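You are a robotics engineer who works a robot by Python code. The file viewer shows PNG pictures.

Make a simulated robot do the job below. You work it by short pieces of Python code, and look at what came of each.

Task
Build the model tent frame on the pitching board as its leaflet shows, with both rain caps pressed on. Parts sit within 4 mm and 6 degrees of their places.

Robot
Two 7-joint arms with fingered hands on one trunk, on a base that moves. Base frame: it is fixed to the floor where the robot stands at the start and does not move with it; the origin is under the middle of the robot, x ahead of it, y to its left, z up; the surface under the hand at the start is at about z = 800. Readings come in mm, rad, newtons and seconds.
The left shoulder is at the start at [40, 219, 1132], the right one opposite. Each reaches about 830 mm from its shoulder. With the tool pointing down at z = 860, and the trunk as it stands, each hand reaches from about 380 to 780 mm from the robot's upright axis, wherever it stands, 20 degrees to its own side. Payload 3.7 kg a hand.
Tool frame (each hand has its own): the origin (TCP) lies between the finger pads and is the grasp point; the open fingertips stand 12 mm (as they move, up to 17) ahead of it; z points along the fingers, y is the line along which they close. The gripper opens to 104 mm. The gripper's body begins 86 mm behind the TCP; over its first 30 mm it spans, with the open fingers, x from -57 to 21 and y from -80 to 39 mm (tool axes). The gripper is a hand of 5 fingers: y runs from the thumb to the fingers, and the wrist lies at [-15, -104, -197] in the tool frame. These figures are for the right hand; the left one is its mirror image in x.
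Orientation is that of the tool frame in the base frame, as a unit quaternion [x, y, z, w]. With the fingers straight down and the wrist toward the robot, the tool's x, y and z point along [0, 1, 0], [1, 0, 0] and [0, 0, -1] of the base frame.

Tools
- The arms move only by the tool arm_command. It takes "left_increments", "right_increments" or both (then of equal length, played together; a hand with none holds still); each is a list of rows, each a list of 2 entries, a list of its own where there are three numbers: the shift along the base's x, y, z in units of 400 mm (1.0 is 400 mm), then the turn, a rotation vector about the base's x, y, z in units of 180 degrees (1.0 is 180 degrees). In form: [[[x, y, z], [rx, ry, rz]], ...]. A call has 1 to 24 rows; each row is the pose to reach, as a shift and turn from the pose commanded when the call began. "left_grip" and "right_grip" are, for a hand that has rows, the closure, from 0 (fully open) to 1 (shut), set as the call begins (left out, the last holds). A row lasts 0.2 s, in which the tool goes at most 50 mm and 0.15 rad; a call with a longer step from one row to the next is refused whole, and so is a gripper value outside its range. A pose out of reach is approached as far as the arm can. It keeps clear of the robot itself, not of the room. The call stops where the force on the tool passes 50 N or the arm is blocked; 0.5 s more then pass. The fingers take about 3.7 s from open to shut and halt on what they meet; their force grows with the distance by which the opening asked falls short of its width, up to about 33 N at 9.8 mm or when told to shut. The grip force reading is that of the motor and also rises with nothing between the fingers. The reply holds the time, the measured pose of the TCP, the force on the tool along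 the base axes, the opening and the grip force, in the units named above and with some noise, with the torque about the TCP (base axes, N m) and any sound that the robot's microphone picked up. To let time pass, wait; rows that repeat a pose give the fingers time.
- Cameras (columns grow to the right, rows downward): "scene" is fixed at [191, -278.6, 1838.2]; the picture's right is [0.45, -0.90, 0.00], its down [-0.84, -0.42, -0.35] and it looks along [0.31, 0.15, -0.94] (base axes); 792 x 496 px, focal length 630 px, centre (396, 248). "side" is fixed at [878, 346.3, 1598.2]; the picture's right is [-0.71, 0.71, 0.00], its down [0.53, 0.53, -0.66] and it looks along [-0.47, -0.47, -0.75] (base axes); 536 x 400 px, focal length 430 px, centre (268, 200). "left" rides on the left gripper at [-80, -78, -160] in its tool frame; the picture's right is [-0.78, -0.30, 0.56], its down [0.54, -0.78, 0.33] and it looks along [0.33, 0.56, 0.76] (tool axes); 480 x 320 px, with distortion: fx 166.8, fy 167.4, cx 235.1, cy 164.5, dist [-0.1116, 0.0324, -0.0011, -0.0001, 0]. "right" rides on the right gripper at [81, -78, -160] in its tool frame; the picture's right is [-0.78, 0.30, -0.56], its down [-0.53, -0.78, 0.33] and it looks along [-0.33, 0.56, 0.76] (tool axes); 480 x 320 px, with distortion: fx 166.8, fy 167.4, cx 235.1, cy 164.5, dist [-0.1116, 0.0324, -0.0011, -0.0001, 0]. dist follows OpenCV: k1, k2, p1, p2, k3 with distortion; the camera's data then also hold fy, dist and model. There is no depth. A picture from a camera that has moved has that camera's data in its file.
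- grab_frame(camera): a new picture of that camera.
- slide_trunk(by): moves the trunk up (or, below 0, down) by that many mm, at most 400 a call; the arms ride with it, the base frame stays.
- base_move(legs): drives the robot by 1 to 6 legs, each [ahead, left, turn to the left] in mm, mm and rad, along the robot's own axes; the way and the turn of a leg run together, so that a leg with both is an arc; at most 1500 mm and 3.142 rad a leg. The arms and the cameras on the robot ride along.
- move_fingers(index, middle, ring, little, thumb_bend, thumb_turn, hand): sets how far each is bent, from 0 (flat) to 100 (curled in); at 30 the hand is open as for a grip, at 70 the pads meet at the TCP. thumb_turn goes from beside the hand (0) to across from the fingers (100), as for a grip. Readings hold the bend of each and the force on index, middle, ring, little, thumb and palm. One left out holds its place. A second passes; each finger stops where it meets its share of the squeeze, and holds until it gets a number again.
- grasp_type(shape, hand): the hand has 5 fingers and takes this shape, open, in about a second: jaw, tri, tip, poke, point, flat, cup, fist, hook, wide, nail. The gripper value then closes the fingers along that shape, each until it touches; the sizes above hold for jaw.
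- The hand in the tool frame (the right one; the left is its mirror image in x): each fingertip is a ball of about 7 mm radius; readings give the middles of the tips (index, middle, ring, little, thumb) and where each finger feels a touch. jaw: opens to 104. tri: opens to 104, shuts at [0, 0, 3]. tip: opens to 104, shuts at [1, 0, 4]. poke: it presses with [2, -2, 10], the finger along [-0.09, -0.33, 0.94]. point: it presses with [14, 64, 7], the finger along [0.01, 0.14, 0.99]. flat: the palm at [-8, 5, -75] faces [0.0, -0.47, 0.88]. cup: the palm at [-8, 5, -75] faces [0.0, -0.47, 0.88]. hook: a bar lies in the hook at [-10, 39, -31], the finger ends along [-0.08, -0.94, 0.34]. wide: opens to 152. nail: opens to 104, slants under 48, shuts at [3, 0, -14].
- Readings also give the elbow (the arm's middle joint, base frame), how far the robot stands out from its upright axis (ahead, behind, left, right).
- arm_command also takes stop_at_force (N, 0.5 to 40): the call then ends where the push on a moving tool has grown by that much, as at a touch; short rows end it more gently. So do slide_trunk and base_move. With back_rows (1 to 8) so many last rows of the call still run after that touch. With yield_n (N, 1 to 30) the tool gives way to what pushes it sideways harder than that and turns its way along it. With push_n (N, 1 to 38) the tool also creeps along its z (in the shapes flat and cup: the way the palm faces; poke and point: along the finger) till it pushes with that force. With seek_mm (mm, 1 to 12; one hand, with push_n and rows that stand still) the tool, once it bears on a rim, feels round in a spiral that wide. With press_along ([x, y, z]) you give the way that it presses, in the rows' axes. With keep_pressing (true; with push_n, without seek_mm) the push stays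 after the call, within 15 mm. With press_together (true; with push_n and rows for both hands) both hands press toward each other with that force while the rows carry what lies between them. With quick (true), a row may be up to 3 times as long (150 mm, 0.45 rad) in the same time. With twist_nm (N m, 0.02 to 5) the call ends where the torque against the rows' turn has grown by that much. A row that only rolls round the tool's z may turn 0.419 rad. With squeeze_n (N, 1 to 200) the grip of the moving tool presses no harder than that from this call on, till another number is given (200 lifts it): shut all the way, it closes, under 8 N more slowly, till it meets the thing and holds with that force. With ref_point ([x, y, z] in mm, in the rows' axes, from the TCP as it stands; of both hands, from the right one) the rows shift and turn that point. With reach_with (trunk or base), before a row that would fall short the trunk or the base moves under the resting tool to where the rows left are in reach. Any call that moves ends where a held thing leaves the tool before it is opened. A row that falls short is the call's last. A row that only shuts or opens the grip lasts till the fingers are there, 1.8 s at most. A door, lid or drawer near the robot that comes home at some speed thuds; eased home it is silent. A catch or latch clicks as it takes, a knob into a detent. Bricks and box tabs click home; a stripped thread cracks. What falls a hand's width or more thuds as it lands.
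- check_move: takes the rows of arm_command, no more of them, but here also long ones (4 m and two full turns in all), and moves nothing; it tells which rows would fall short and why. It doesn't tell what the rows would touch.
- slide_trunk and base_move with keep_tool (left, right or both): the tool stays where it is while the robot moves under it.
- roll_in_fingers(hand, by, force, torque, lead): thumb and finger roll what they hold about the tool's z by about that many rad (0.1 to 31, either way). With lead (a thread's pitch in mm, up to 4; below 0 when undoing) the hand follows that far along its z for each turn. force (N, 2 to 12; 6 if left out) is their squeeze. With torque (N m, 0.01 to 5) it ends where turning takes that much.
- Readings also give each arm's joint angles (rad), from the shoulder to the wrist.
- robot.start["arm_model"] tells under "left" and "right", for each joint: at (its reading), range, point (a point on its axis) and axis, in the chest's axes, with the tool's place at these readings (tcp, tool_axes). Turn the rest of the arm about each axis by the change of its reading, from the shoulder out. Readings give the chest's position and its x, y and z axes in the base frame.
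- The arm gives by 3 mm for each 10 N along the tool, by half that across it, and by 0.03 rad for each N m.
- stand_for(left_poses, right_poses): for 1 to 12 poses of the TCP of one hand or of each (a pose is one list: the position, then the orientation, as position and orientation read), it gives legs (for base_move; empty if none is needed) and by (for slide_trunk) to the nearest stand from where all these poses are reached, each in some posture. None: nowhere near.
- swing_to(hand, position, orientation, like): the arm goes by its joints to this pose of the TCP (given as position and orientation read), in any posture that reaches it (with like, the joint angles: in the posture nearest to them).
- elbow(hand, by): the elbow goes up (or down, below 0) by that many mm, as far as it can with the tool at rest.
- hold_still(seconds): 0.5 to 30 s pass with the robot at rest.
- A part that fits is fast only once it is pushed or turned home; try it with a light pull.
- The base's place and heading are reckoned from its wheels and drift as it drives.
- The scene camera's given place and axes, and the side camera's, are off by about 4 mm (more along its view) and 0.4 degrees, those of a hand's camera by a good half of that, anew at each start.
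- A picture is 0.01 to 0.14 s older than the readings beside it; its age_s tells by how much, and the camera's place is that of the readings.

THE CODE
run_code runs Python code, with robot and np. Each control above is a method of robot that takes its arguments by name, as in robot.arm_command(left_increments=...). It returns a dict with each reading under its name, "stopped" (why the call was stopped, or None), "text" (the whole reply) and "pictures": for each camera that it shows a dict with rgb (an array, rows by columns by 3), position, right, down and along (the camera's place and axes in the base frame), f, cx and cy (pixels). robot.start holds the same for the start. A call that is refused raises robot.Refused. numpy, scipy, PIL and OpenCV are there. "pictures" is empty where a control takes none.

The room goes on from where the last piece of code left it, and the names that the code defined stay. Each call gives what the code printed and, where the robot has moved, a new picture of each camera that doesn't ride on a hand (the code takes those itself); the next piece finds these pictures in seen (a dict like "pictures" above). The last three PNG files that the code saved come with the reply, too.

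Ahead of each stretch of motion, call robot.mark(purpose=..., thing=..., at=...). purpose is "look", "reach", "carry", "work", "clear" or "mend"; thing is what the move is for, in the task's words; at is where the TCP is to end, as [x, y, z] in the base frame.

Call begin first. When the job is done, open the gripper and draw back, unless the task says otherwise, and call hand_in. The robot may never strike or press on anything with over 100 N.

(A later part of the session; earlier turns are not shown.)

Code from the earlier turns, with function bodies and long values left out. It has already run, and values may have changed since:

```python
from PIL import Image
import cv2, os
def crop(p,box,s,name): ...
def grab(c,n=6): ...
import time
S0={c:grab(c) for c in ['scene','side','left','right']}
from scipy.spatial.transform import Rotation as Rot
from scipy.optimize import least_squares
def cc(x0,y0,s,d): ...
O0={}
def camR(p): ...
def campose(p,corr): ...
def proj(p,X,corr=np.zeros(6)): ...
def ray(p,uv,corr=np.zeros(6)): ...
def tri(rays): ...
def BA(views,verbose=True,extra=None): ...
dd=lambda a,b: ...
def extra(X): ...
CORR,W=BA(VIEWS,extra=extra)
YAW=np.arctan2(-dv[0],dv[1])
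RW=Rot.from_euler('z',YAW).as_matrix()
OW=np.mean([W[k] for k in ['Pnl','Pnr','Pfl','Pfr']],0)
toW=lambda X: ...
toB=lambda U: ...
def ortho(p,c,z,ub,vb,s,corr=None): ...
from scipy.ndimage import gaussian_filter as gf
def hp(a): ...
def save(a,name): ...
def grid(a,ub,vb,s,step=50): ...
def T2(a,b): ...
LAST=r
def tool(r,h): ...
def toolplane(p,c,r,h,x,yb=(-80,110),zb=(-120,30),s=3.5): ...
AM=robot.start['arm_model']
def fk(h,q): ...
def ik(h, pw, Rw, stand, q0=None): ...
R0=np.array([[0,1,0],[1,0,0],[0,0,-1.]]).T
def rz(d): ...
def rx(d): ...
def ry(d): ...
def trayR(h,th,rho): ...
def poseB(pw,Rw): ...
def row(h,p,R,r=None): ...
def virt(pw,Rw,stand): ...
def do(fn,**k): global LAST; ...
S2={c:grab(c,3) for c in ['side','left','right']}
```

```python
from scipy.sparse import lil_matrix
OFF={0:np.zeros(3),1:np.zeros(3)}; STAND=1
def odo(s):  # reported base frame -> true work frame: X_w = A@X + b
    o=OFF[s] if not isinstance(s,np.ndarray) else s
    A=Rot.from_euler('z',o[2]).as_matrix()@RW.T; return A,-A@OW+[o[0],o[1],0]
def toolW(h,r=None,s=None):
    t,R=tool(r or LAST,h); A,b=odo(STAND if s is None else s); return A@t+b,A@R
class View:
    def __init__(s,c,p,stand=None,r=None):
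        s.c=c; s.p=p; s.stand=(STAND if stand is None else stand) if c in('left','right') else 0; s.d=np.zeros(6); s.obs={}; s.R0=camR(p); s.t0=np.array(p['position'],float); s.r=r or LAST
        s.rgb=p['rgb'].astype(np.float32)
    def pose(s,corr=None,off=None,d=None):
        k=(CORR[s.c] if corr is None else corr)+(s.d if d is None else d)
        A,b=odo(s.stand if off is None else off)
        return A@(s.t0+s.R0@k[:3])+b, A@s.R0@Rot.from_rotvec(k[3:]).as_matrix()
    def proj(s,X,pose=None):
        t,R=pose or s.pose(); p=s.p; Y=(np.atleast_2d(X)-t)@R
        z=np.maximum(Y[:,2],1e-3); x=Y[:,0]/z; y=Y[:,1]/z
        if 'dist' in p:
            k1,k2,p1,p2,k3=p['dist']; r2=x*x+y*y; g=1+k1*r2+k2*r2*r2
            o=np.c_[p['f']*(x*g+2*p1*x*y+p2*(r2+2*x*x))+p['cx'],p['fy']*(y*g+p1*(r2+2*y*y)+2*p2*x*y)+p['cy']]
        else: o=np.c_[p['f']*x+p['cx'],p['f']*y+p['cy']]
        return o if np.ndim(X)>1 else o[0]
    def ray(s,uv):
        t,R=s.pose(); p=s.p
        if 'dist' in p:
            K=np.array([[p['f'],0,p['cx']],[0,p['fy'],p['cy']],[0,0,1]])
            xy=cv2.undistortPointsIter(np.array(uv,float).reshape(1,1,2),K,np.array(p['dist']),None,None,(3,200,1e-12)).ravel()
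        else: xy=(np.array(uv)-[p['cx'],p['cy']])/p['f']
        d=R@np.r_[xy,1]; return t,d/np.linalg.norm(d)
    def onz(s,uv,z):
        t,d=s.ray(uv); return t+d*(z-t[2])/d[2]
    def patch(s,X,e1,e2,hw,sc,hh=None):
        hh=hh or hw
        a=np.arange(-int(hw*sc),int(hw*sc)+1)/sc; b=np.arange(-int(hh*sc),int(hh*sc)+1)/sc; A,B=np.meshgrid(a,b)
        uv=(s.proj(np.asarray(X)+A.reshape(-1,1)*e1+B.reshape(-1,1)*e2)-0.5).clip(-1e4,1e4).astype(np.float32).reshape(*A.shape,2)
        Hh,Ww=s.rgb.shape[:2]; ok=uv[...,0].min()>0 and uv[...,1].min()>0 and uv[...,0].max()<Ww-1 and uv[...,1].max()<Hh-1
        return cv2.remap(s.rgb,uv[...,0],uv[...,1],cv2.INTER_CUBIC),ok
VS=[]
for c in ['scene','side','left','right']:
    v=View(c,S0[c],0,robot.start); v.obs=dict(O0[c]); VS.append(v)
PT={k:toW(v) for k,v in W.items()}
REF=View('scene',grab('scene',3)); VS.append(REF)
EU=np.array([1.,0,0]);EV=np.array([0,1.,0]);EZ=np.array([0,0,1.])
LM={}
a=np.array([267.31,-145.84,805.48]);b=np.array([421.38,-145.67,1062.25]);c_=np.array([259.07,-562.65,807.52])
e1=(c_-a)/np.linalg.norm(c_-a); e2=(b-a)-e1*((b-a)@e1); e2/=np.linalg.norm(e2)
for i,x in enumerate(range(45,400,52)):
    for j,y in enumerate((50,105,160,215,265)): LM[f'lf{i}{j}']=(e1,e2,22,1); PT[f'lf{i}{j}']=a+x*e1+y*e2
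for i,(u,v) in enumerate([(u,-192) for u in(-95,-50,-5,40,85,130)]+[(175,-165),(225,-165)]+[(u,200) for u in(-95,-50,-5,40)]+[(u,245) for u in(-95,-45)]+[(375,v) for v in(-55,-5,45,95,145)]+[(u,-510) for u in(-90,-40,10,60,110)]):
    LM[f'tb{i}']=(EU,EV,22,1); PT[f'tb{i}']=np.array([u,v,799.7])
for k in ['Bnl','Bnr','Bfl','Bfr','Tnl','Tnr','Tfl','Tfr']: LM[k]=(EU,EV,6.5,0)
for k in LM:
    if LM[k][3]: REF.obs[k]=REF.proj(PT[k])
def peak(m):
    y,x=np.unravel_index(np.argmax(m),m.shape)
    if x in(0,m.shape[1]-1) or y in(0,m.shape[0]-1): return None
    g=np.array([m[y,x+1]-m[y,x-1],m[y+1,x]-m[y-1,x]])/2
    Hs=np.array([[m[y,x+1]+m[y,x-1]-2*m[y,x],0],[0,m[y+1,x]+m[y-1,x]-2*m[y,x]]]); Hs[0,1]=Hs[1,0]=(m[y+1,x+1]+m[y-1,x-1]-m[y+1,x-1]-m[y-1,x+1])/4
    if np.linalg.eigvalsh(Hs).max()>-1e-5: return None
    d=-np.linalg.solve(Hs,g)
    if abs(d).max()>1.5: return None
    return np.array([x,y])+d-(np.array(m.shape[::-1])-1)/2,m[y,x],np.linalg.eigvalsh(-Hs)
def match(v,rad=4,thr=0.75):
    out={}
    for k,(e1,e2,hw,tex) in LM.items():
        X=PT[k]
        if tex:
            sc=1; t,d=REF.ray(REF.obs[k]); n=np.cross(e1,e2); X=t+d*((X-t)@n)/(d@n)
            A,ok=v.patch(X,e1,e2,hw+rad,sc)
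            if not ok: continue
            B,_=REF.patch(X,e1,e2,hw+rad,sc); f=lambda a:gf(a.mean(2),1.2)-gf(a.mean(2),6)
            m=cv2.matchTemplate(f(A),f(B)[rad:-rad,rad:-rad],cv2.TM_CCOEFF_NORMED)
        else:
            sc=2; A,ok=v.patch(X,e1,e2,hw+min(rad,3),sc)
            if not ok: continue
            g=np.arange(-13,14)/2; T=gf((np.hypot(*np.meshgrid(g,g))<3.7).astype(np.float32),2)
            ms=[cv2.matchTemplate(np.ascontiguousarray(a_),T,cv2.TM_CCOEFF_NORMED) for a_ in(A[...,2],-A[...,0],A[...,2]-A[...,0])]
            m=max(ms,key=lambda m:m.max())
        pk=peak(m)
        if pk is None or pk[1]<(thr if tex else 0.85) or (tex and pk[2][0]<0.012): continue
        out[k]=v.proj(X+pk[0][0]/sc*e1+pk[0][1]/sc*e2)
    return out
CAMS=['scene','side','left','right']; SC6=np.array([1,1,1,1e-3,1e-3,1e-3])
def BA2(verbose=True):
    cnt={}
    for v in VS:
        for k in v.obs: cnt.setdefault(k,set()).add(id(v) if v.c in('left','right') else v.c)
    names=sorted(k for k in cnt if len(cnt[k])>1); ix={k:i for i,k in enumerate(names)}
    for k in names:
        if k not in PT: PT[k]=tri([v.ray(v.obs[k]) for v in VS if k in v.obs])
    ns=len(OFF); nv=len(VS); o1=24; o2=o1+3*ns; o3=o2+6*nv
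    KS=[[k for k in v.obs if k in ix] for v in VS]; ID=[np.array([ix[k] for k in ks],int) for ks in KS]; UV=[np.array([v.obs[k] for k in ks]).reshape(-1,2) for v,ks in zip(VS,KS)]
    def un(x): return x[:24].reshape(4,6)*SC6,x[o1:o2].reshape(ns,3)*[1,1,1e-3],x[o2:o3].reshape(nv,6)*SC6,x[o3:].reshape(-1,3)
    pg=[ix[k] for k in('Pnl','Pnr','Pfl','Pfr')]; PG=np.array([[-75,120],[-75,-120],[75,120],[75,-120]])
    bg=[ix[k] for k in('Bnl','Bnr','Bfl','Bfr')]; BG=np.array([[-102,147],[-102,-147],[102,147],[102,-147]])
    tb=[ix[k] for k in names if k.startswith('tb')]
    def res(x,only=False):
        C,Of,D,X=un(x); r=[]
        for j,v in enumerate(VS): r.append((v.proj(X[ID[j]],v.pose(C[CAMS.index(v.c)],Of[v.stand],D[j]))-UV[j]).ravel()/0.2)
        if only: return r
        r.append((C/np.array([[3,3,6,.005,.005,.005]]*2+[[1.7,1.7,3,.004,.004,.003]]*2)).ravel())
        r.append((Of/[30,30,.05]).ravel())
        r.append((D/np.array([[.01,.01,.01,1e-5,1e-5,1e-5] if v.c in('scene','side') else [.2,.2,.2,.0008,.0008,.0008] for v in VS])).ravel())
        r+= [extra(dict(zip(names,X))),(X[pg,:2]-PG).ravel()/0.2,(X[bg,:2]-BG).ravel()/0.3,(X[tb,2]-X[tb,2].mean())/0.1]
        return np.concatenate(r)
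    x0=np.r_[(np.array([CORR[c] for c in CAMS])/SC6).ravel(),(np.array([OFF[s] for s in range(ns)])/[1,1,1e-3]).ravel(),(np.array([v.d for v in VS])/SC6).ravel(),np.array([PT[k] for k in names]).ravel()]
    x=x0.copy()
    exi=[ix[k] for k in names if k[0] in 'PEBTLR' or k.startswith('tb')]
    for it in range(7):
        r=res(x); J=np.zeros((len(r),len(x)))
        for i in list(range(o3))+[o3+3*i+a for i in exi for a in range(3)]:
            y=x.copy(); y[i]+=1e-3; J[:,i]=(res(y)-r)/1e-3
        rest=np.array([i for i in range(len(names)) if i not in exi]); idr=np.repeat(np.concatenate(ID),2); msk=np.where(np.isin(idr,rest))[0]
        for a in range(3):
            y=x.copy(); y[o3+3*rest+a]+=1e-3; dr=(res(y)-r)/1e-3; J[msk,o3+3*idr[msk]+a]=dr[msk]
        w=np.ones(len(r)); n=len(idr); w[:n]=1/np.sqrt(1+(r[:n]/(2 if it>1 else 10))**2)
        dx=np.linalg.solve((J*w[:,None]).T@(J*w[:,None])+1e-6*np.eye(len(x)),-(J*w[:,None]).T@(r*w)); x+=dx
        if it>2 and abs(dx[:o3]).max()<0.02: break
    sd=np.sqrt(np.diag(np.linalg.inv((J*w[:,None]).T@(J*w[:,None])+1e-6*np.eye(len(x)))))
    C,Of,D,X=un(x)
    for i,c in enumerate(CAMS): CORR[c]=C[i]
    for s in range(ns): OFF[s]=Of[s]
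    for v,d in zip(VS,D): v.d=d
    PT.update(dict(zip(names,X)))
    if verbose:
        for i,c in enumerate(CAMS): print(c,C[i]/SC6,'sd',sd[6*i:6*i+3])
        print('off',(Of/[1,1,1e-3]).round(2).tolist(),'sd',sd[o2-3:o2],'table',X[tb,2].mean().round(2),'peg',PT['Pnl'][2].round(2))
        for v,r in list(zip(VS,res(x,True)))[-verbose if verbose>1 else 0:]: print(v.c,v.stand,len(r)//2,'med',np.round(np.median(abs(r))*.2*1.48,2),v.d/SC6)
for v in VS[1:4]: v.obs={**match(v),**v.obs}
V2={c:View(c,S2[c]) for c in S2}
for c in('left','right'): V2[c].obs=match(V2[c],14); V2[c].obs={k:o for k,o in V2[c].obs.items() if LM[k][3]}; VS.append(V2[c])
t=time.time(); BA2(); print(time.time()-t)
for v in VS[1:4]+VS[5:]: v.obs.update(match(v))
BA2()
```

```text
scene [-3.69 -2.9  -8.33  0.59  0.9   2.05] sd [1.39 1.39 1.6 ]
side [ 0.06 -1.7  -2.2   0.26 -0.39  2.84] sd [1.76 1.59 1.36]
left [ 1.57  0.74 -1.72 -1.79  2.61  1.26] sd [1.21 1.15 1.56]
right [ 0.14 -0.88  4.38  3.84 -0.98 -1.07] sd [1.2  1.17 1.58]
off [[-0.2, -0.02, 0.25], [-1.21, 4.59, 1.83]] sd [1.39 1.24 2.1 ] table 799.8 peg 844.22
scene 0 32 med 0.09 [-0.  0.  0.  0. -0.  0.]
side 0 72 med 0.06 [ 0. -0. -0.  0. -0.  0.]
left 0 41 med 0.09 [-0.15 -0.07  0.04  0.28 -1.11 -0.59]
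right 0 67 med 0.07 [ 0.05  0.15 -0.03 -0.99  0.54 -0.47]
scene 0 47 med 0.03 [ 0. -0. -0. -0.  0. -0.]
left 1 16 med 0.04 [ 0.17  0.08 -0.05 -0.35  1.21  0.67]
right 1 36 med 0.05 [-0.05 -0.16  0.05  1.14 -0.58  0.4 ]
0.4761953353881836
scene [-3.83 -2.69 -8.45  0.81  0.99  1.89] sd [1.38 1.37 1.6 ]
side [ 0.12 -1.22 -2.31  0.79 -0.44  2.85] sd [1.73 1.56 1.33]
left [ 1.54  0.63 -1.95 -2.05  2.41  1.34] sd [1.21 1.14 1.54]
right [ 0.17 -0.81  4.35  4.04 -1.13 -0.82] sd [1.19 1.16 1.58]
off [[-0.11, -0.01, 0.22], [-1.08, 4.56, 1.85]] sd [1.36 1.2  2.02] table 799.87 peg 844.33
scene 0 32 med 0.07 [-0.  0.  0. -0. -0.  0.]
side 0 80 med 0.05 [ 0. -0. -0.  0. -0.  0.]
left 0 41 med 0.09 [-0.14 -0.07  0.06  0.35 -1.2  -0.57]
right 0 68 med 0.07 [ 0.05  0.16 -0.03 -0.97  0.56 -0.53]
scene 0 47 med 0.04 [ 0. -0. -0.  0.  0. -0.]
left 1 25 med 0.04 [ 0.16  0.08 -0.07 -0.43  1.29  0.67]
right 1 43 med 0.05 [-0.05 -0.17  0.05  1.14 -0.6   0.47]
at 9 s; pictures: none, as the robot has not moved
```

```python
from scipy.spatial.transform import Slerp
def fromW(pw,Rw):
    A,b=odo(STAND); return A.T@(np.asarray(pw,float)-b),A.T@Rw
def dense(h,wps,blend=30):
    p0,Ra=toolW(h); P_=[p0]+[np.asarray(w[0],float) for w in wps]; Rs=[Ra]+[w[1] for w in wps]
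    # orientation None: turn evenly along the way
    L=np.r_[0,np.cumsum([np.linalg.norm(b-a)+1e-6 for a,b in zip(P_,P_[1:])])]
    kn=[i for i,R in enumerate(Rs) if R is not None]; sl=Slerp(L[kn],Rot.from_matrix([Rs[i] for i in kn]))
    pts=[np.r_[P_[0],0]]; Q=[np.r_[p,l] for p,l in zip(P_,L)]
    for i in range(1,len(Q)):
        if i<len(Q)-1:
            la=L[i]-L[i-1]; lb=L[i+1]-L[i]; d=min(blend,la/2,lb/2); a=Q[i]+(Q[i-1]-Q[i])*d/la; b=Q[i]+(Q[i+1]-Q[i])*d/lb
        else: a=Q[i]
        s=pts[-1]; pts+=[s+(a-s)*t for t in np.linspace(0,1,40)[1:]]
        if i<len(Q)-1: pts+=[(1-t)**2*a+2*t*(1-t)*Q[i]+t*t*b for t in np.linspace(0,1,20)[1:]]
    pts=np.array(pts); return pts,sl
def plan(paths,step=38,astep=0.125,blend=30,nmin=2):
    D={}; n=nmin
    for h,w in paths.items():
        pts,sl=dense(h,w,blend); R=sl(np.clip(pts[:,3],0,sl.times[-1]))
        c=np.r_[0,np.cumsum(np.maximum(np.linalg.norm(np.diff(pts[:,:3],axis=0),axis=1)/step,(R[1:]*R[:-1].inv()).magnitude()/astep)+1e-9)]
        D[h]=(pts,sl,c); n=max(n,int(np.ceil(c[-1]+(1.6 if c[-1]>2 else 0.6))))
    w=np.minimum(1,np.minimum((np.arange(n)+1)/2.2,(n-np.arange(n))/3.)); s=np.cumsum(w)/w.sum()
    out={}
    for h,(pts,sl,c) in D.items():
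        Q=np.array([np.interp(s*c[-1],c,pts[:,i]) for i in range(4)]).T
        out[h]=[(q[:3],sl(min(q[3],sl.times[-1])).as_matrix()) for q in Q]
    return out
def rows_of(h,poses,start=None):
    t0,Ra=start or tool(LAST,h); o=[]
    for p,R in poses:
        p,R=fromW(p,R); o.append([((p-t0)/400).tolist(),(Rot.from_matrix(R@Ra.T).as_rotvec()/np.pi).tolist()])
    return o
def show(h,tgt=None):
    p,R=toolW(h); A,_=odo(STAND)
    print(h,'t',LAST['time_s'],'pos',p,'' if tgt is None else f'err {p-tgt[0]} rot {np.degrees(Rot.from_matrix(R@tgt[1].T).as_rotvec())}','F',A@np.array(LAST.get(h+'_mean force',LAST[h+'_force'])),'open',LAST[h+'_opening'],'ff',LAST[h+'_finger forces'])
def tipsW(h):
    p,R=toolW(h); return np.array(LAST[h+'_fingertips'])@R.T+p
def check(paths,**k):
    pl=plan(paths,**k); a={}
    for h,ps in pl.items():
        idx=np.unique(np.linspace(0,len(ps)-1,min(24,len(ps))).round().astype(int)); a[h+'_increments']=rows_of(h,[ps[i] for i in idx])
    t=robot.check_move(**a)['text']; ok=t.startswith('every row is in reach')
    if not ok: print(t)
    return ok
def go(paths,step=38,astep=0.125,blend=30,nmin=2,grip=None,hold=0,chk=True,**k):
    if chk: assert check(paths,step=step,astep=astep,blend=blend)
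    pl=plan(paths,step,astep,blend,nmin)
    for h in pl: pl[h]+= [pl[h][-1]]*hold
    n=len(next(iter(pl.values()))); nc=int(np.ceil(n/24)); cuts=np.linspace(0,n,nc+1).round().astype(int)
    for a,b in zip(cuts,cuts[1:]):
        args={h+'_increments':rows_of(h,ps[a:b]) for h,ps in pl.items()}
        if grip is not None and a==0: args.update({h+'_grip':float(grip) for h in pl})
        do('arm_command',**args,**k)
        if LAST['stopped']: break
    for h in pl: show(h,pl[h][-1])
    return not LAST['stopped']
def look(cams,n=2,add=True,rad=4):
    o={}
    for c in cams:
        v=View(c,grab(c,n)); o[c]=v
        if c in('left','right') and add:
            v.obs=match(v,rad)
            if len(v.obs)>=4: VS.append(v)
    return o
def circ(X,r,n=32,e1=EU,e2=EV): return np.array([np.asarray(X)+r*(np.cos(a)*e1+np.sin(a)*e2) for a in np.linspace(0,2*np.pi,n)])
def zoom(v,X=None,hw=30,s=10,lines=(),box=None,gamma=0.8):
    if box is None:
        c=v.proj(np.asarray(X,float)); x0,y0=int(round(c[0]))-hw,int(round(c[1]))-hw; box=(x0,y0,x0+2*hw,y0+2*hw)
    im=Image.fromarray((255*(np.clip(v.rgb,0,255)/255)**gamma).astype(np.uint8)).crop(box); a=np.array(im.resize((int(im.width*s),int(im.height*s)),Image.BICUBIC))
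    for i,l in enumerate(lines):
        uv=(v.proj(np.asarray(l,float))-box[:2])*s-0.5
        cv2.polylines(a,[np.round(uv.clip(-1e5,1e5)*16).astype(np.int32)],False,(255,0,255),1,cv2.LINE_AA,4)
    cv2.putText(a,f'{v.c} {box[0]},{box[1]} x{s}',(2,12),0,0.45,(255,255,0),1)
    return a
robot.mark(purpose='reach',thing='groundsheet',at=toB([246,180,814]).tolist())
for h in('left','right'): do('move_fingers',little=69,thumb_bend=15,hand=h)
RT={h:trayR(h,19,9) for h in('left','right')}
for h in RT: print(h,np.array(LAST[h+'_fingertips'])@RT[h].T)
paths={'left':[([235,190,905],RT['left']),([246,178,835],RT['left'])],'right':[([60,-230,1060],None),([205,-150,915],RT['right']),([236,-137,835],RT['right'])]}
print(len(plan(paths,blend=60,astep=.135)['left']))
go(paths,blend=60,astep=.135)
print(LAST['text'])
V=look(['left','right','side','scene']); BA2(3)
save(zoom(V['left'],box=(0,0,480,320),s=3),'a.png'); save(zoom(V['right'],box=(0,0,480,320),s=3),'b.png')
save(zoom(V['side'],box=(110,190,330,400),s=5),'c.png')
```

```text
left [[  4.62  -0.16   0.89]
 [-11.15   2.42   0.07]
 [-27.38   2.73   0.28]
 [-52.1   12.68   1.67]
 [  1.49 -67.26  27.  ]]
right [[  5.09  -0.32   1.12]
 [ -9.91  -1.78  -0.69]
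 [-27.66  -2.18   1.39]
 [-52.25 -12.46   1.94]
 [  0.83  66.78  26.73]]
16
>> left joints allow a turn about the tool's z of: [1.745, -0.349]
>> right joints allow a turn about the tool's z of: [0.524, -1.92]
left t 16.7 pos [247.9  177.62 835.4 ] err [ 1.9  -0.38  0.4 ] rot [-0.   -0.13  0.14] F [ 0.57 -1.39  0.2 ] open 56.9 ff [0.0, 0.1, 0.0, 0.1, 0.0, 0.1]
right t 16.7 pos [ 234.37 -135.12  834.5 ] err [-1.63  1.88 -0.5 ] rot [ 0.12  0.14 -0.03] F [ 0.03 -0.41 -0.6 ] open 57.5 ff [0.0, 0.0, 0.0, 0.0, 0.1, 0.0]
time_s: 16.7
left_position: [764.5, 123.1, 835.4]
left_orientation: [0.171, 0.968, -0.175, 0.051]
left_force: [0.1, -1.5, 0.2]
left_ft_torque: [0.0, 0.02, 0.01]
left_opening: 56.9
left_finger_force: 0.0
left_shape: fingers
left_bend: [73.0, 73.0, 73.0, 67.0, 16.0, 95.0]
left_finger forces: [0.0, 0.1, 0.0, 0.1, 0.0, 0.1]
left_fingertips: [[-4.7, -0.2, -0.1], [11.0, 1.7, -2.5], [27.0, 1.1, -5.2], [51.2, 8.8, -13.4], [-5.7, -72.2, -3.1]]
left_joint angles: [1.4, 0.279, -1.506, 0.916, 1.084, -1.552, 2.251]
left_elbow: [518.8, 337.2, 1078.5]
right_position: [651.7, -168.9, 834.5]
right_orientation: [0.972, -0.147, 0.102, -0.151]
right_force: [-0.1, -0.4, -0.6]
right_ft_torque: [0.04, 0.01, 0.02]
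right_opening: 57.5
right_finger_force: 0.1
right_shape: fingers
right_bend: [73.0, 73.0, 73.0, 66.0, 16.0, 94.0]
right_finger forces: [0.0, 0.0, 0.0, 0.0, 0.1, 0.0]
right_fingertips: [[5.2, 0.2, -0.4], [-9.9, 1.4, -1.4], [-27.1, 0.2, -6.1], [-51.3, 8.5, -13.6], [5.0, -71.7, -3.1]]
right_joint angles: [1.377, 0.279, -1.471, 0.99, 1.054, -1.597, 2.313]
right_elbow: [333.2, -210.4, 1073.7]
left joints allow a turn about the tool's z of: [1.745, -0.349]
right joints allow a turn about the tool's z of: [0.524, -1.92]
trunk travel left (down, up): [-369.0, 102.0]
robot x, y, heading: [100.8, 169.1, -0.319]
stands out: [660.0, 361.0, 356.0, 358.0]
chest position: [103.2, 169.5, 1132.7]
chest axes: [[0.9483, -0.3175, -0.0035], [0.3175, 0.9483, 0.0], [0.0033, -0.0011, 1.0]]
scene [-4.3  -3.1  -8.57  0.45  0.85  1.75] sd [1.03 1.08 1.55]
side [ 0.72 -0.89 -2.66  0.79 -0.49  2.57] sd [1.43 1.42 1.1 ]
left [ 1.15  1.07 -1.76 -2.28  2.45  1.31] sd [0.87 0.66 1.42]
right [-0.09 -1.2   3.96  3.7  -1.39 -1.34] sd [0.92 0.6  1.3 ]
off [[0.33, -0.55, 0.02], [-0.89, 3.93, 1.8]] sd [0.78 0.52 1.78] table 799.6 peg 844.17
left 1 25 med 0.04 [ 0.16  0.08 -0.06 -0.39  1.28  0.68]
right 1 43 med 0.05 [-0.08 -0.17  0.09  0.95 -0.68  0.57]
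right 1 6 med 0.04 [ 0.06 -0.02 -0.1   0.31  0.18 -0.22]
at 17 s; pictures: scene, side, a.png, b.png, c.png
```

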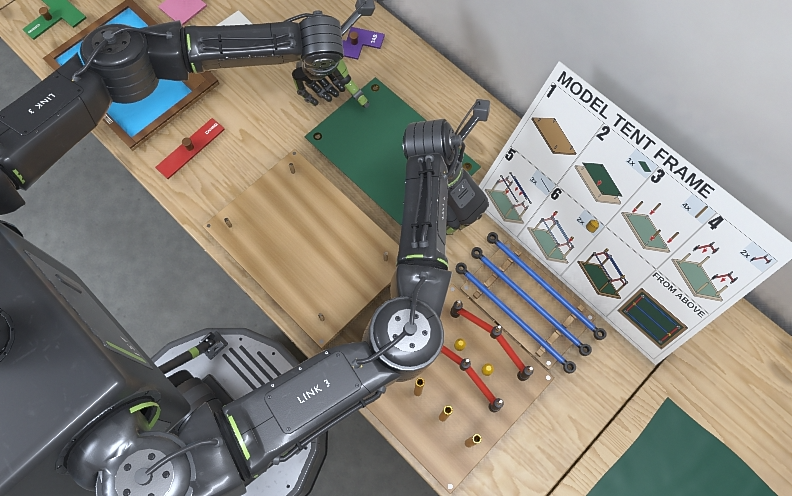

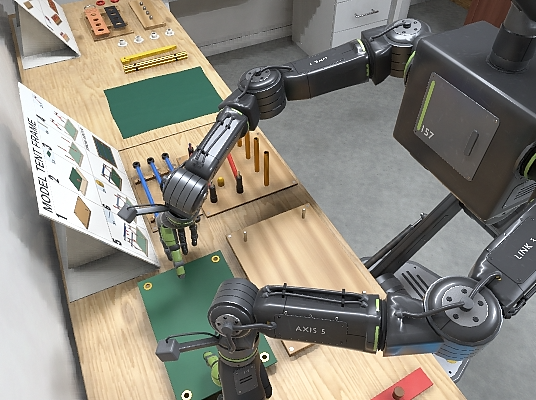

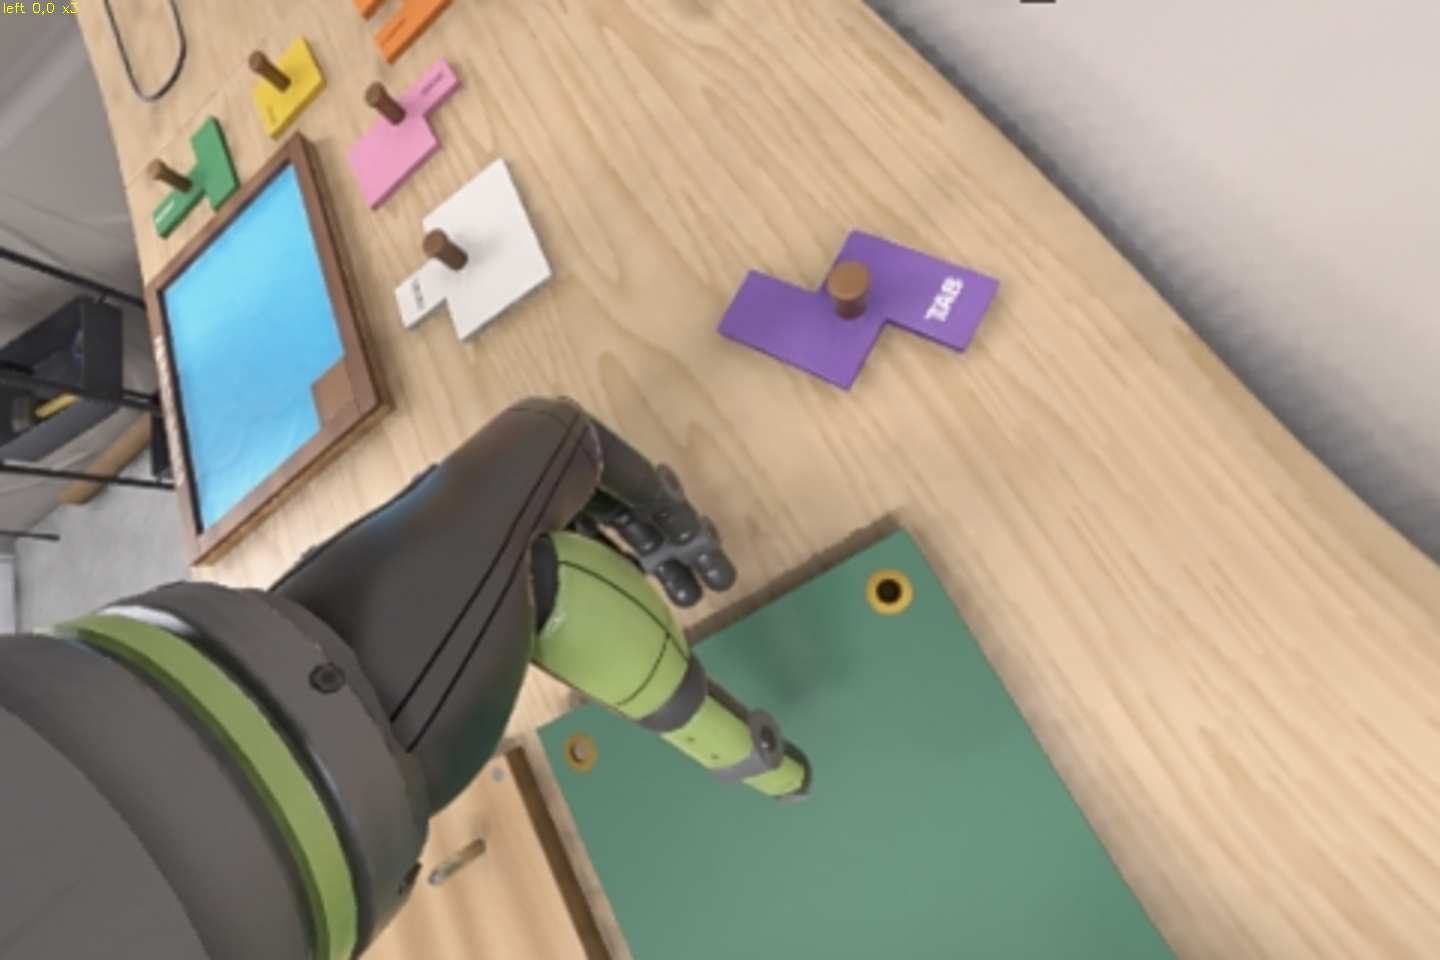

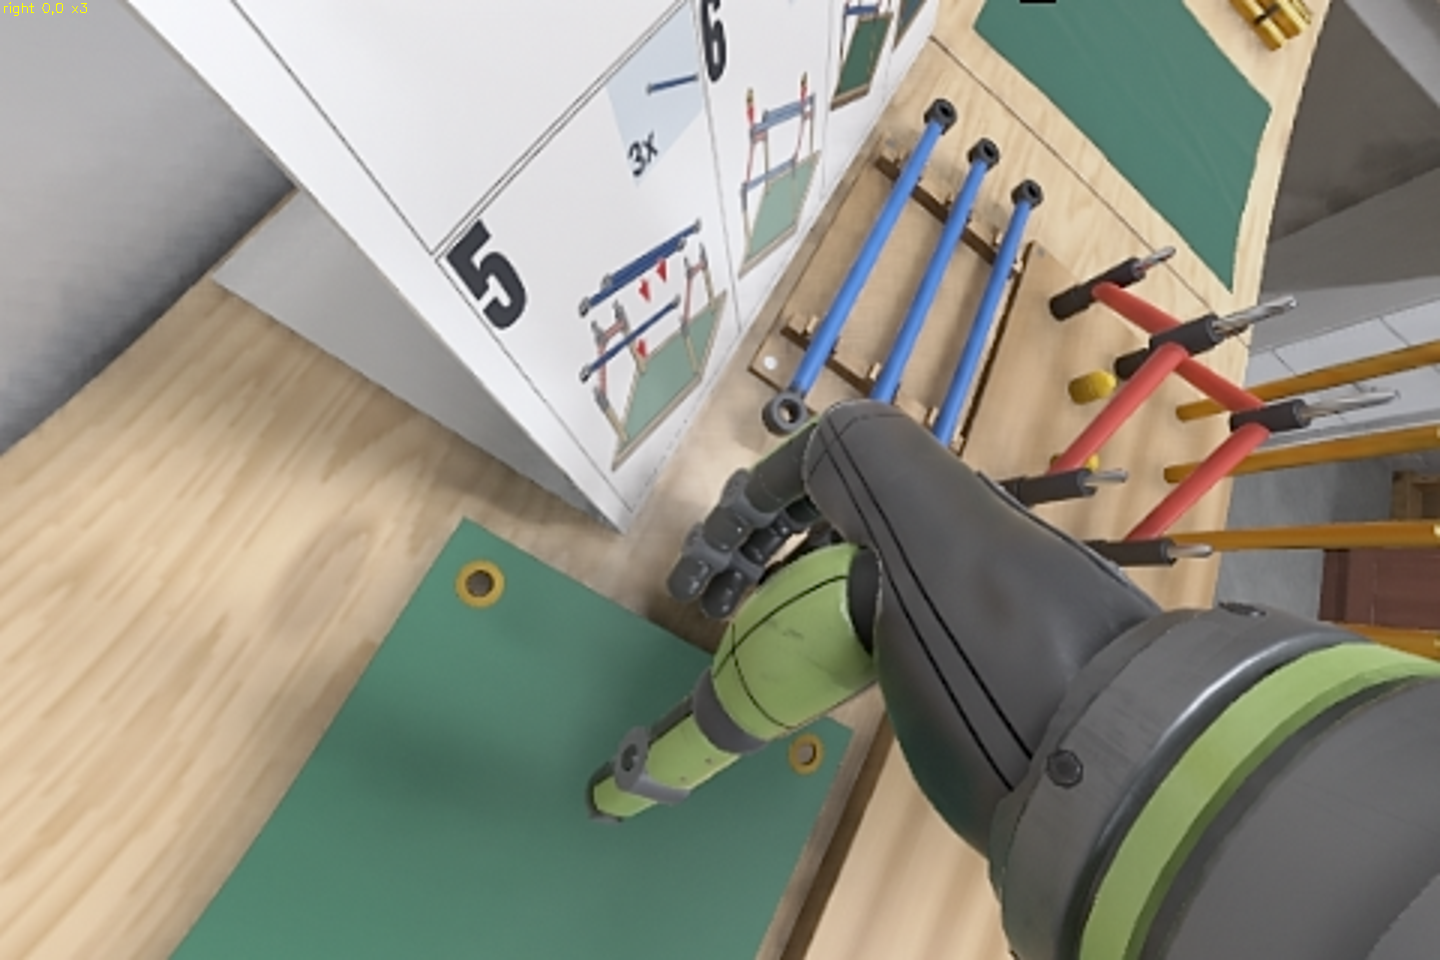

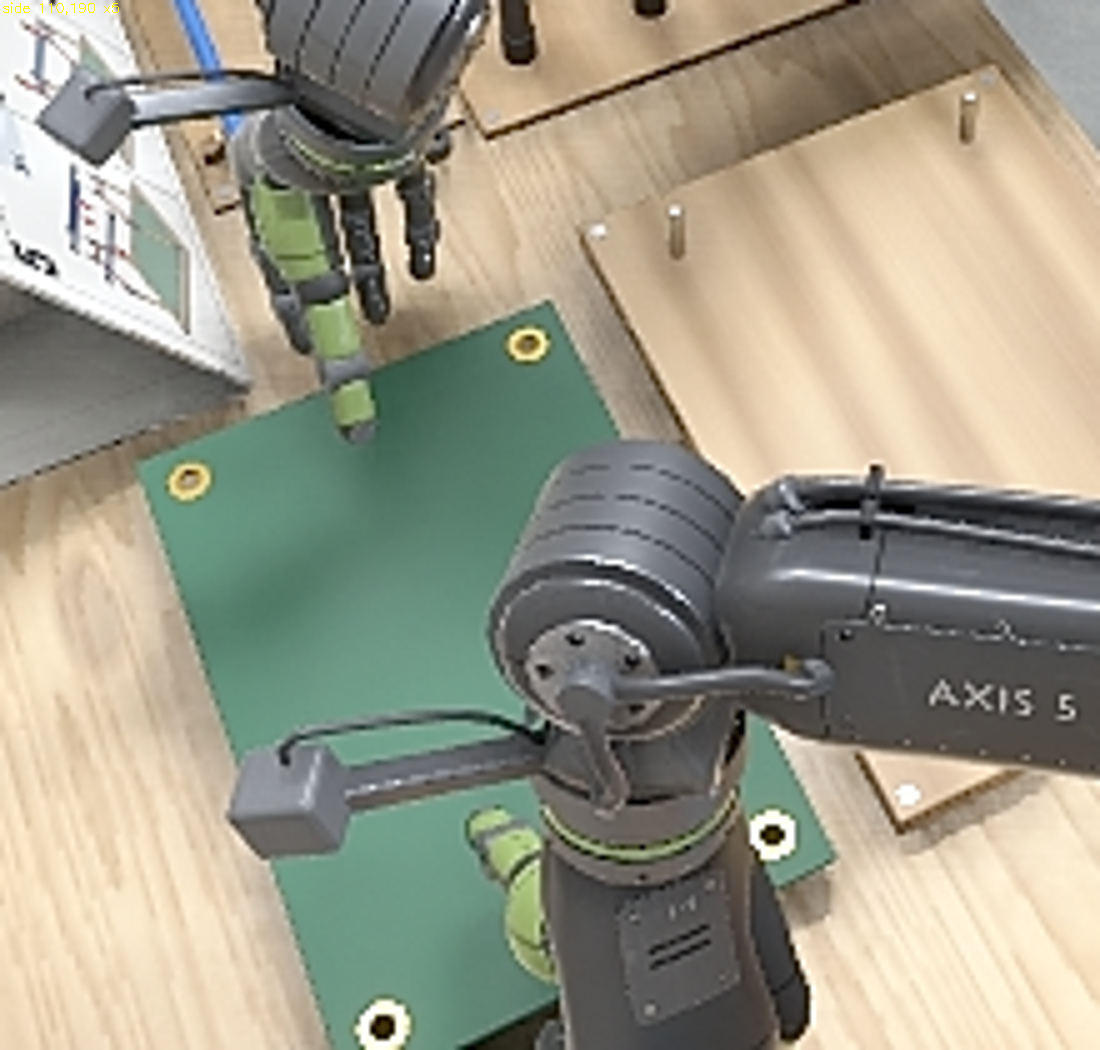

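```python
def eyelet(v,X,rad=7):
    sc=3; A,ok=v.patch(X,EU,EV,13+rad,sc)
    g=np.arange(-39,40)/3; r_=np.hypot(*np.meshgrid(g,g)); T=gf((r_<10).astype(np.float32),2)
    f=np.clip((A[...,0]-A[...,1])/(A.sum(2)+15),-0.14,0.0).astype(np.float32)
    pk=peak(cv2.matchTemplate(f,T,cv2.TM_CCOEFF_NORMED))
    if pk is None or pk[1]<0.7: return None
    return v.proj(np.asarray(X)+pk[0][0]/sc*EU+pk[0][1]/sc*EV)
V['left'].obs.update(cc(0,0,3,dict(Cfl=(904,529),Cnl=(537,731),Bfl=(498,774),Pfl=(436,879))))
V['right'].obs.update(cc(0,0,3,dict(Cfr=(464,516),Cnr=(854,731),G2m=(1290,300),G1m=(1393,395),G2l=(1123,476),G1l=(1209,551),G2r=(1170,251))))
for h,ks in(('left',['Efl','Enl']),('right',['Efr','Enr'])):
    for k in ks:
        V[h].obs[k]=eyelet(V[h],PT[k]); print(k,V[h].obs[k]*3,V[h].onz(V[h].obs[k],PT[k][2])-PT[k])
    if V[h] not in VS: VS.append(V[h])
BA2(3)
for k in['Efl','Enl','Efr','Enr','Cnl','Cfr']: print(k,PT[k])
show('left');show('right')
robot.mark(purpose='reach',thing='groundsheet',at=toB([246,149,808]).tolist())
ok=go({'left':[([246,175,808.5],RT['left'])],'right':[([236,-134,808.5],RT['right'])]},step=5,stop_at_force=4)
print(tipsW('left'),tipsW('right'))
```

```text
Efl [888.79 591.78] [-1.4   0.95  0.  ]
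Enl [580.01 752.43] [-0.87  0.85  0.  ]
Efr [480.47 583.87] [ 0.07 -0.36  0.  ]
Enr [807.07 755.14] [-0.08  0.1   0.  ]
scene [-3.56 -2.34 -8.88  0.47  0.16 -0.05] sd [0.87 0.91 1.48]
side [ 2.43 -1.74 -2.05  0.49 -2.11  1.54] sd [1.1  1.31 1.02]
left [ 1.79  1.34 -2.52 -3.26  1.3   0.28] sd [0.71 0.38 1.27]
right [ 0.3  -0.53  3.88  4.83 -1.36 -2.98] sd [0.7  0.33 1.23]
off [[1.04, 0.03, -1.8], [-0.14, 4.21, -0.03]] sd [0.41 0.31 1.08] table 799.53 peg 843.72
right 1 43 med 0.05 [-0.11 -0.18  0.1   0.92 -1.03  0.76]
right 1 15 med 0.08 [ 0.11 -0.04 -0.13  0.54  0.7  -0.6 ]
left 1 7 med 0.08 [-0.04 -0.02 -0.16 -0.25 -0.45  0.33]
Efl [305.35 140.32 821.06]
Enl [155.33 140.23 821.06]
Efr [305.3  -99.92 821.04]
Enr [155.17 -99.7  821.12]
Cnl [137.68 157.69 820.38]
Cfr [ 322.98 -117.83  820.76]
left t 16.7 pos [249.16 176.8  835.4 ]  F [ 0.57 -1.39  0.2 ] open 56.9 ff [0.0, 0.1, 0.0, 0.1, 0.0, 0.1]
right t 16.7 pos [ 235.05 -135.91  834.5 ]  F [ 0.03 -0.41 -0.6 ] open 57.5 ff [0.0, 0.0, 0.0, 0.0, 0.1, 0.0]
>> left joints allow a turn about the tool's z of: [1.745, -0.349]
>> right joints allow a turn about the tool's z of: [0.349, -1.92]
left t 18.8 pos [243.91 176.73 808.8 ] err [-2.09  1.73  0.3 ] rot [-0.   -0.13  0.03] F [-0.82  0.57  1.  ] open 56.9 ff [0.0, 0.8, 0.0, 0.1, 0.0, 0.0]
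right t 18.8 pos [ 236.82 -133.95  809.5 ] err [0.82 0.05 1.  ] rot [-0.06 -0.12 -0.2 ] F [ 0.29 -0.22 -0.5 ] open 57.5 ff [0.0, 0.0, 0.1, 0.1, 0.0, 0.0]
[[248.53 176.57 809.7 ]
 [232.76 179.14 808.84]
 [216.53 179.44 809.02]
 [191.8  189.38 810.36]
 [245.38 109.47 835.81]] [[ 241.9  -134.28  810.63]
 [ 226.9  -135.7   808.79]
 [ 209.15 -136.03  810.84]
 [ 184.52 -146.23  811.35]
 [ 237.82  -67.14  836.16]]
at 19 s; pictures: scene, side
```

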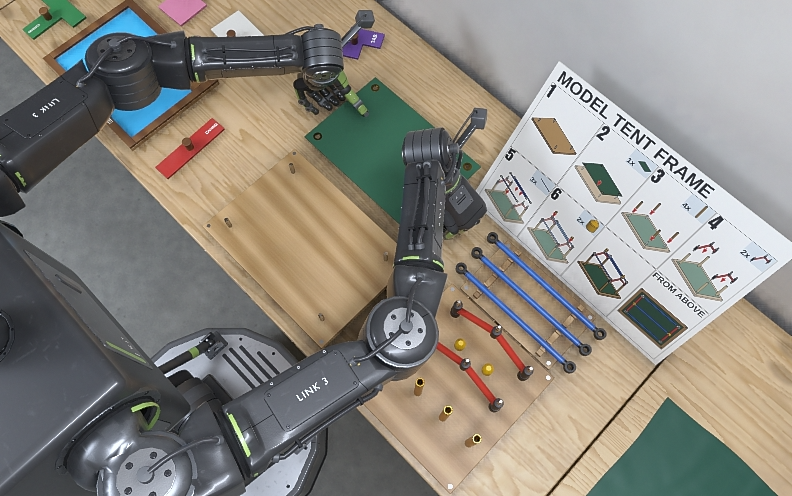

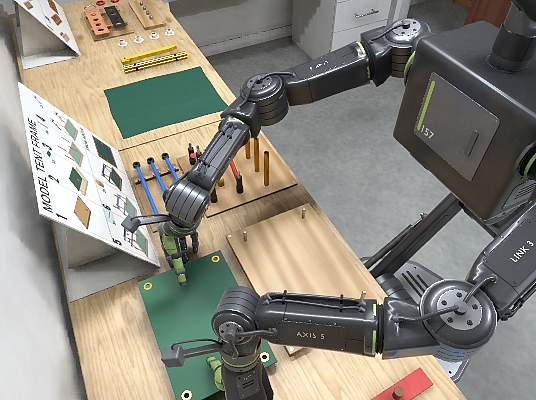

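```python
def rel(d,n=None,step=5,rot=None,hold=0,grip=None,ease=True,**k):
    A,_=odo(STAND); args={}
    n=n or max(1,int(np.ceil(max(np.linalg.norm(x) for x in d.values())/step))+ (1 if ease else 0))
    w=np.minimum(1,np.minimum((np.arange(n)+1)/1.7,(n-np.arange(n))/2.)) if ease else np.ones(n); s=list(np.cumsum(w)/w.sum())+[1]*hold
    for h,x in d.items():
        rv=A.T@np.asarray((rot or {}).get(h,[0,0,0]),float)/180
        args[h+'_increments']=[[(A.T@np.asarray(x,float)*t/400).tolist(),(rv*t).tolist()] for t in s]
        if grip is not None: args[h+'_grip']=float(grip)
    do('arm_command',**args,**k)
    for h in d: show(h)
    return not LAST['stopped']
def do(fn,**k):
    global LAST
    LAST=getattr(robot,fn)(**k)
    if LAST.get('stopped'): print('STOPPED:',LAST['stopped'])
    for l in LAST['text'].split('\n'):
        if not any(l.startswith(s) for s in('time_s','left_','right_','trunk','robot x','stands out','chest','left joints','right joints')): print('>>',l)
    return LAST
rel({'left':[0,-29,0.3],'right':[0,26.5,0]},step=5,stop_at_force=5)
print(tipsW('left'),tipsW('right'))
V=look(['left','right'],add=False)
for h,ks in(('left',['Efl','Enl']),('right',['Efr','Enr'])):
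    for k in ks:
        o=eyelet(V[h],PT[k]); print(k,None if o is None else V[h].onz(o,PT[k][2])-PT[k])
save(np.hstack([zoom(V['left'],box=(150,130,330,290),s=4),zoom(V['right'],box=(130,130,310,290),s=4)]),'a.png')
```

```text
left t 21.1 pos [244.82 147.6  806.9 ]  F [ 0.63  0.63 -1.3 ] open 55.3 ff [0.8, 0.0, 0.0, 0.1, 0.0, 0.1]
right t 21.1 pos [ 238.7  -109.37  808.2 ]  F [-0.16 -1.42  0.3 ] open 55.3 ff [0.6, 0.1, 0.1, 0.0, 0.0, 0.0]
[[251.56 146.61 809.07]
 [235.12 148.9  806.08]
 [217.43 150.33 807.16]
 [192.71 160.28 808.51]
 [246.3   80.41 834.06]] [[ 244.36 -107.86  811.46]
 [ 228.78 -111.12  807.49]
 [ 211.03 -111.45  809.54]
 [ 186.41 -121.66  810.05]
 [ 239.7   -42.56  834.86]]
Efl [-0.58  0.24  0.  ]
Enl None
Efr [-0.13  0.45  0.  ]
Enr None
at 21 s; pictures: scene, side, a.png
```

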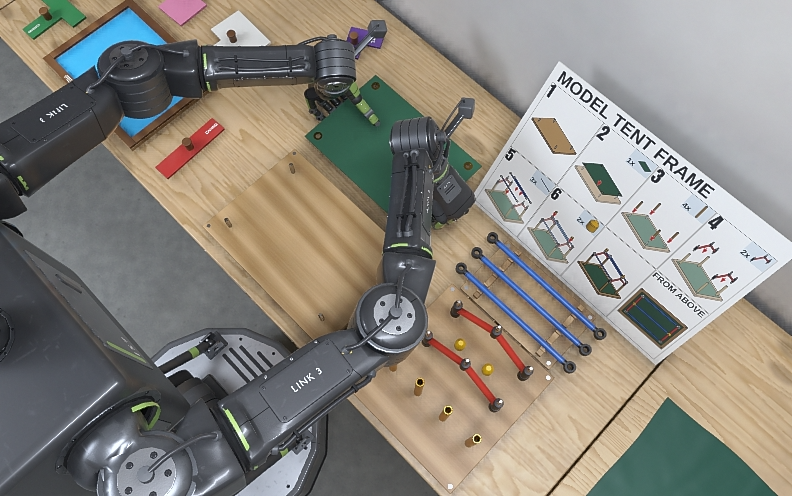

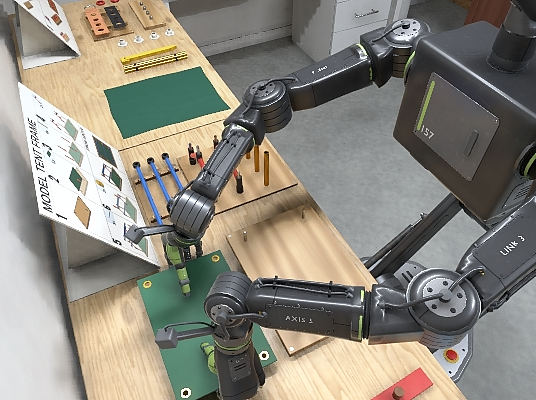

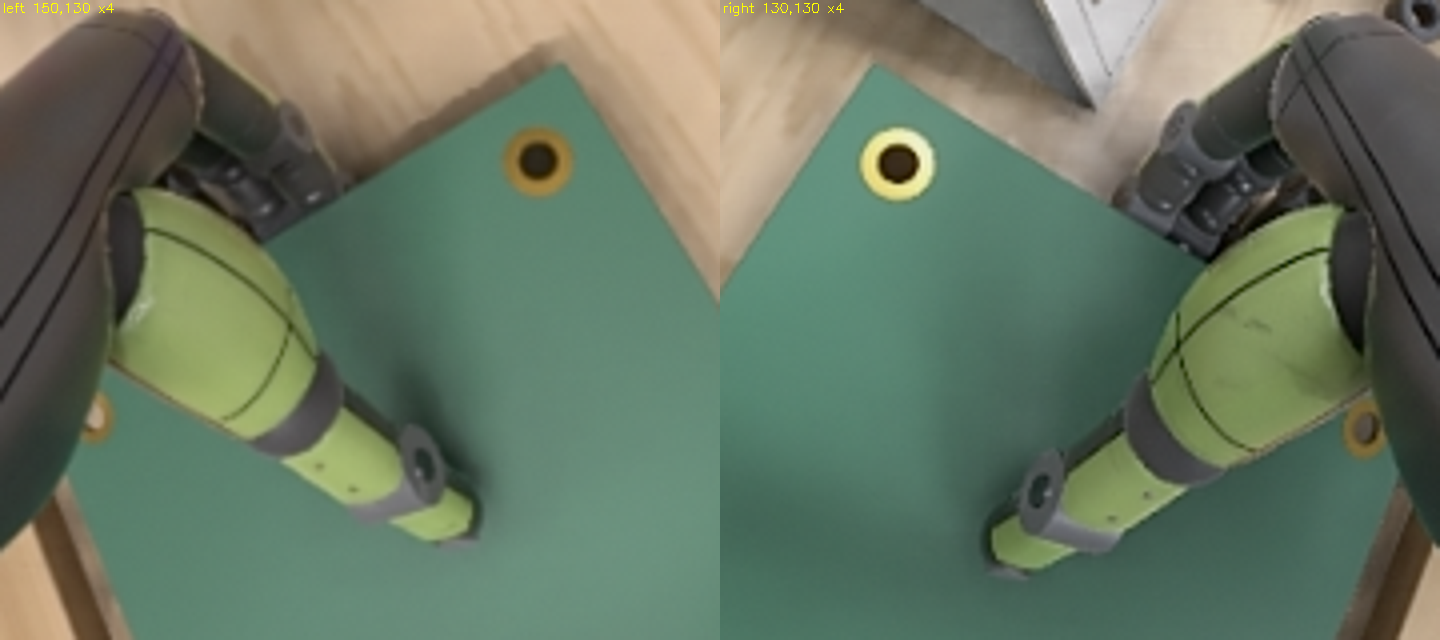

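```python
print([l for l in LAST['text'].split('\n') if 'touch' in l])
robot.mark(purpose='carry',thing='groundsheet',at=toB([14,128,824]).tolist())
rel({'left':[0,0,52],'right':[0,0,50]},step=8)
print(tipsW('left'),tipsW('right'))
print([l for l in LAST['text'].split('\n') if 'touch' in l])
EY={'Enl':[-75,120,0],'Enr':[-75,-120,0],'Efl':[75,120,0],'Efr':[75,-120,0]}
def fitsheet(V,x0):
    x=np.array(x0,float)
    pts=lambda x:{k:x[:3]+Rot.from_rotvec(x[3:],degrees=True).apply(e) for k,e in EY.items()}
    for it in range(2):
        ob=[(v,k,eyelet(v,X)) for v in V.values() for k,X in pts(x).items()]; ob=[o for o in ob if o[2] is not None]
        s=least_squares(lambda x:np.concatenate([v.proj(pts(x)[k])-o for v,k,o in ob]),x,loss='soft_l1',f_scale=.3); x=s.x
    print([(v.c,k,e.round(1).tolist()) for (v,k,o),e in zip(ob,s.fun.reshape(-1,2))]); print('sheet',x); return x
V=look(['left','right','scene','side'],add=False)
SH=fitsheet(V,[230,20,870,0,0,0])
save(np.hstack([zoom(V['left'],box=(150,130,330,290),s=4),zoom(V['right'],box=(130,130,310,290),s=4)]),'a.png')
```

```text
['left_touch: [[-8.6, 6.6, -19.6], -, -, -, -]', 'right_touch: [[8.4, 3.8, -14.4], -, -, -, -]']
left t 23.6 pos [244.91 147.   860.3 ]  F [ 0.31  1.58 -0.1 ] open 52.8 ff [1.9, 0.0, 0.0, 0.0, 0.9, 0.0]
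right t 23.6 pos [ 238.64 -111.4   857.7 ]  F [-0.06 -1.39 -1.1 ] open 55.2 ff [0.8, 0.1, 0.4, 0.4, 0.1, 0.0]
[[249.96 142.58 863.62]
 [235.22 148.3  859.48]
 [217.53 149.73 860.56]
 [194.65 159.   860.52]
 [245.66  80.54 887.62]] [[ 244.3  -109.89  860.96]
 [ 228.72 -113.14  856.99]
 [ 210.97 -113.48  859.04]
 [ 186.31 -124.91  858.48]
 [ 239.64  -44.59  884.36]]
['left_touch: [[-7.3, 3.8, -23.4], -, -, -, [-6.0, -69.9, 3.1]]', 'right_touch: [[6.6, 3.0, -15.1], -, [-27.9, 3.5, -13.2], [-50.6, 3.7, -12.1], -]']
[('left', 'Efl', [-0.7, -0.9]), ('right', 'Efr', [-0.1, -0.0]), ('scene', 'Enl', [0.2, -0.1]), ('scene', 'Efl', [0.2, 0.5]), ('scene', 'Efr', [-0.1, 0.2]), ('side', 'Enl', [-0.5, -0.1]), ('side', 'Efl', [-0.1, -0.1]), ('side', 'Efr', [0.2, -0.2])]
sheet [227.9   20.38 875.24   1.45 -10.85   0.15]
at 24 s; pictures: scene, side, a.png
```

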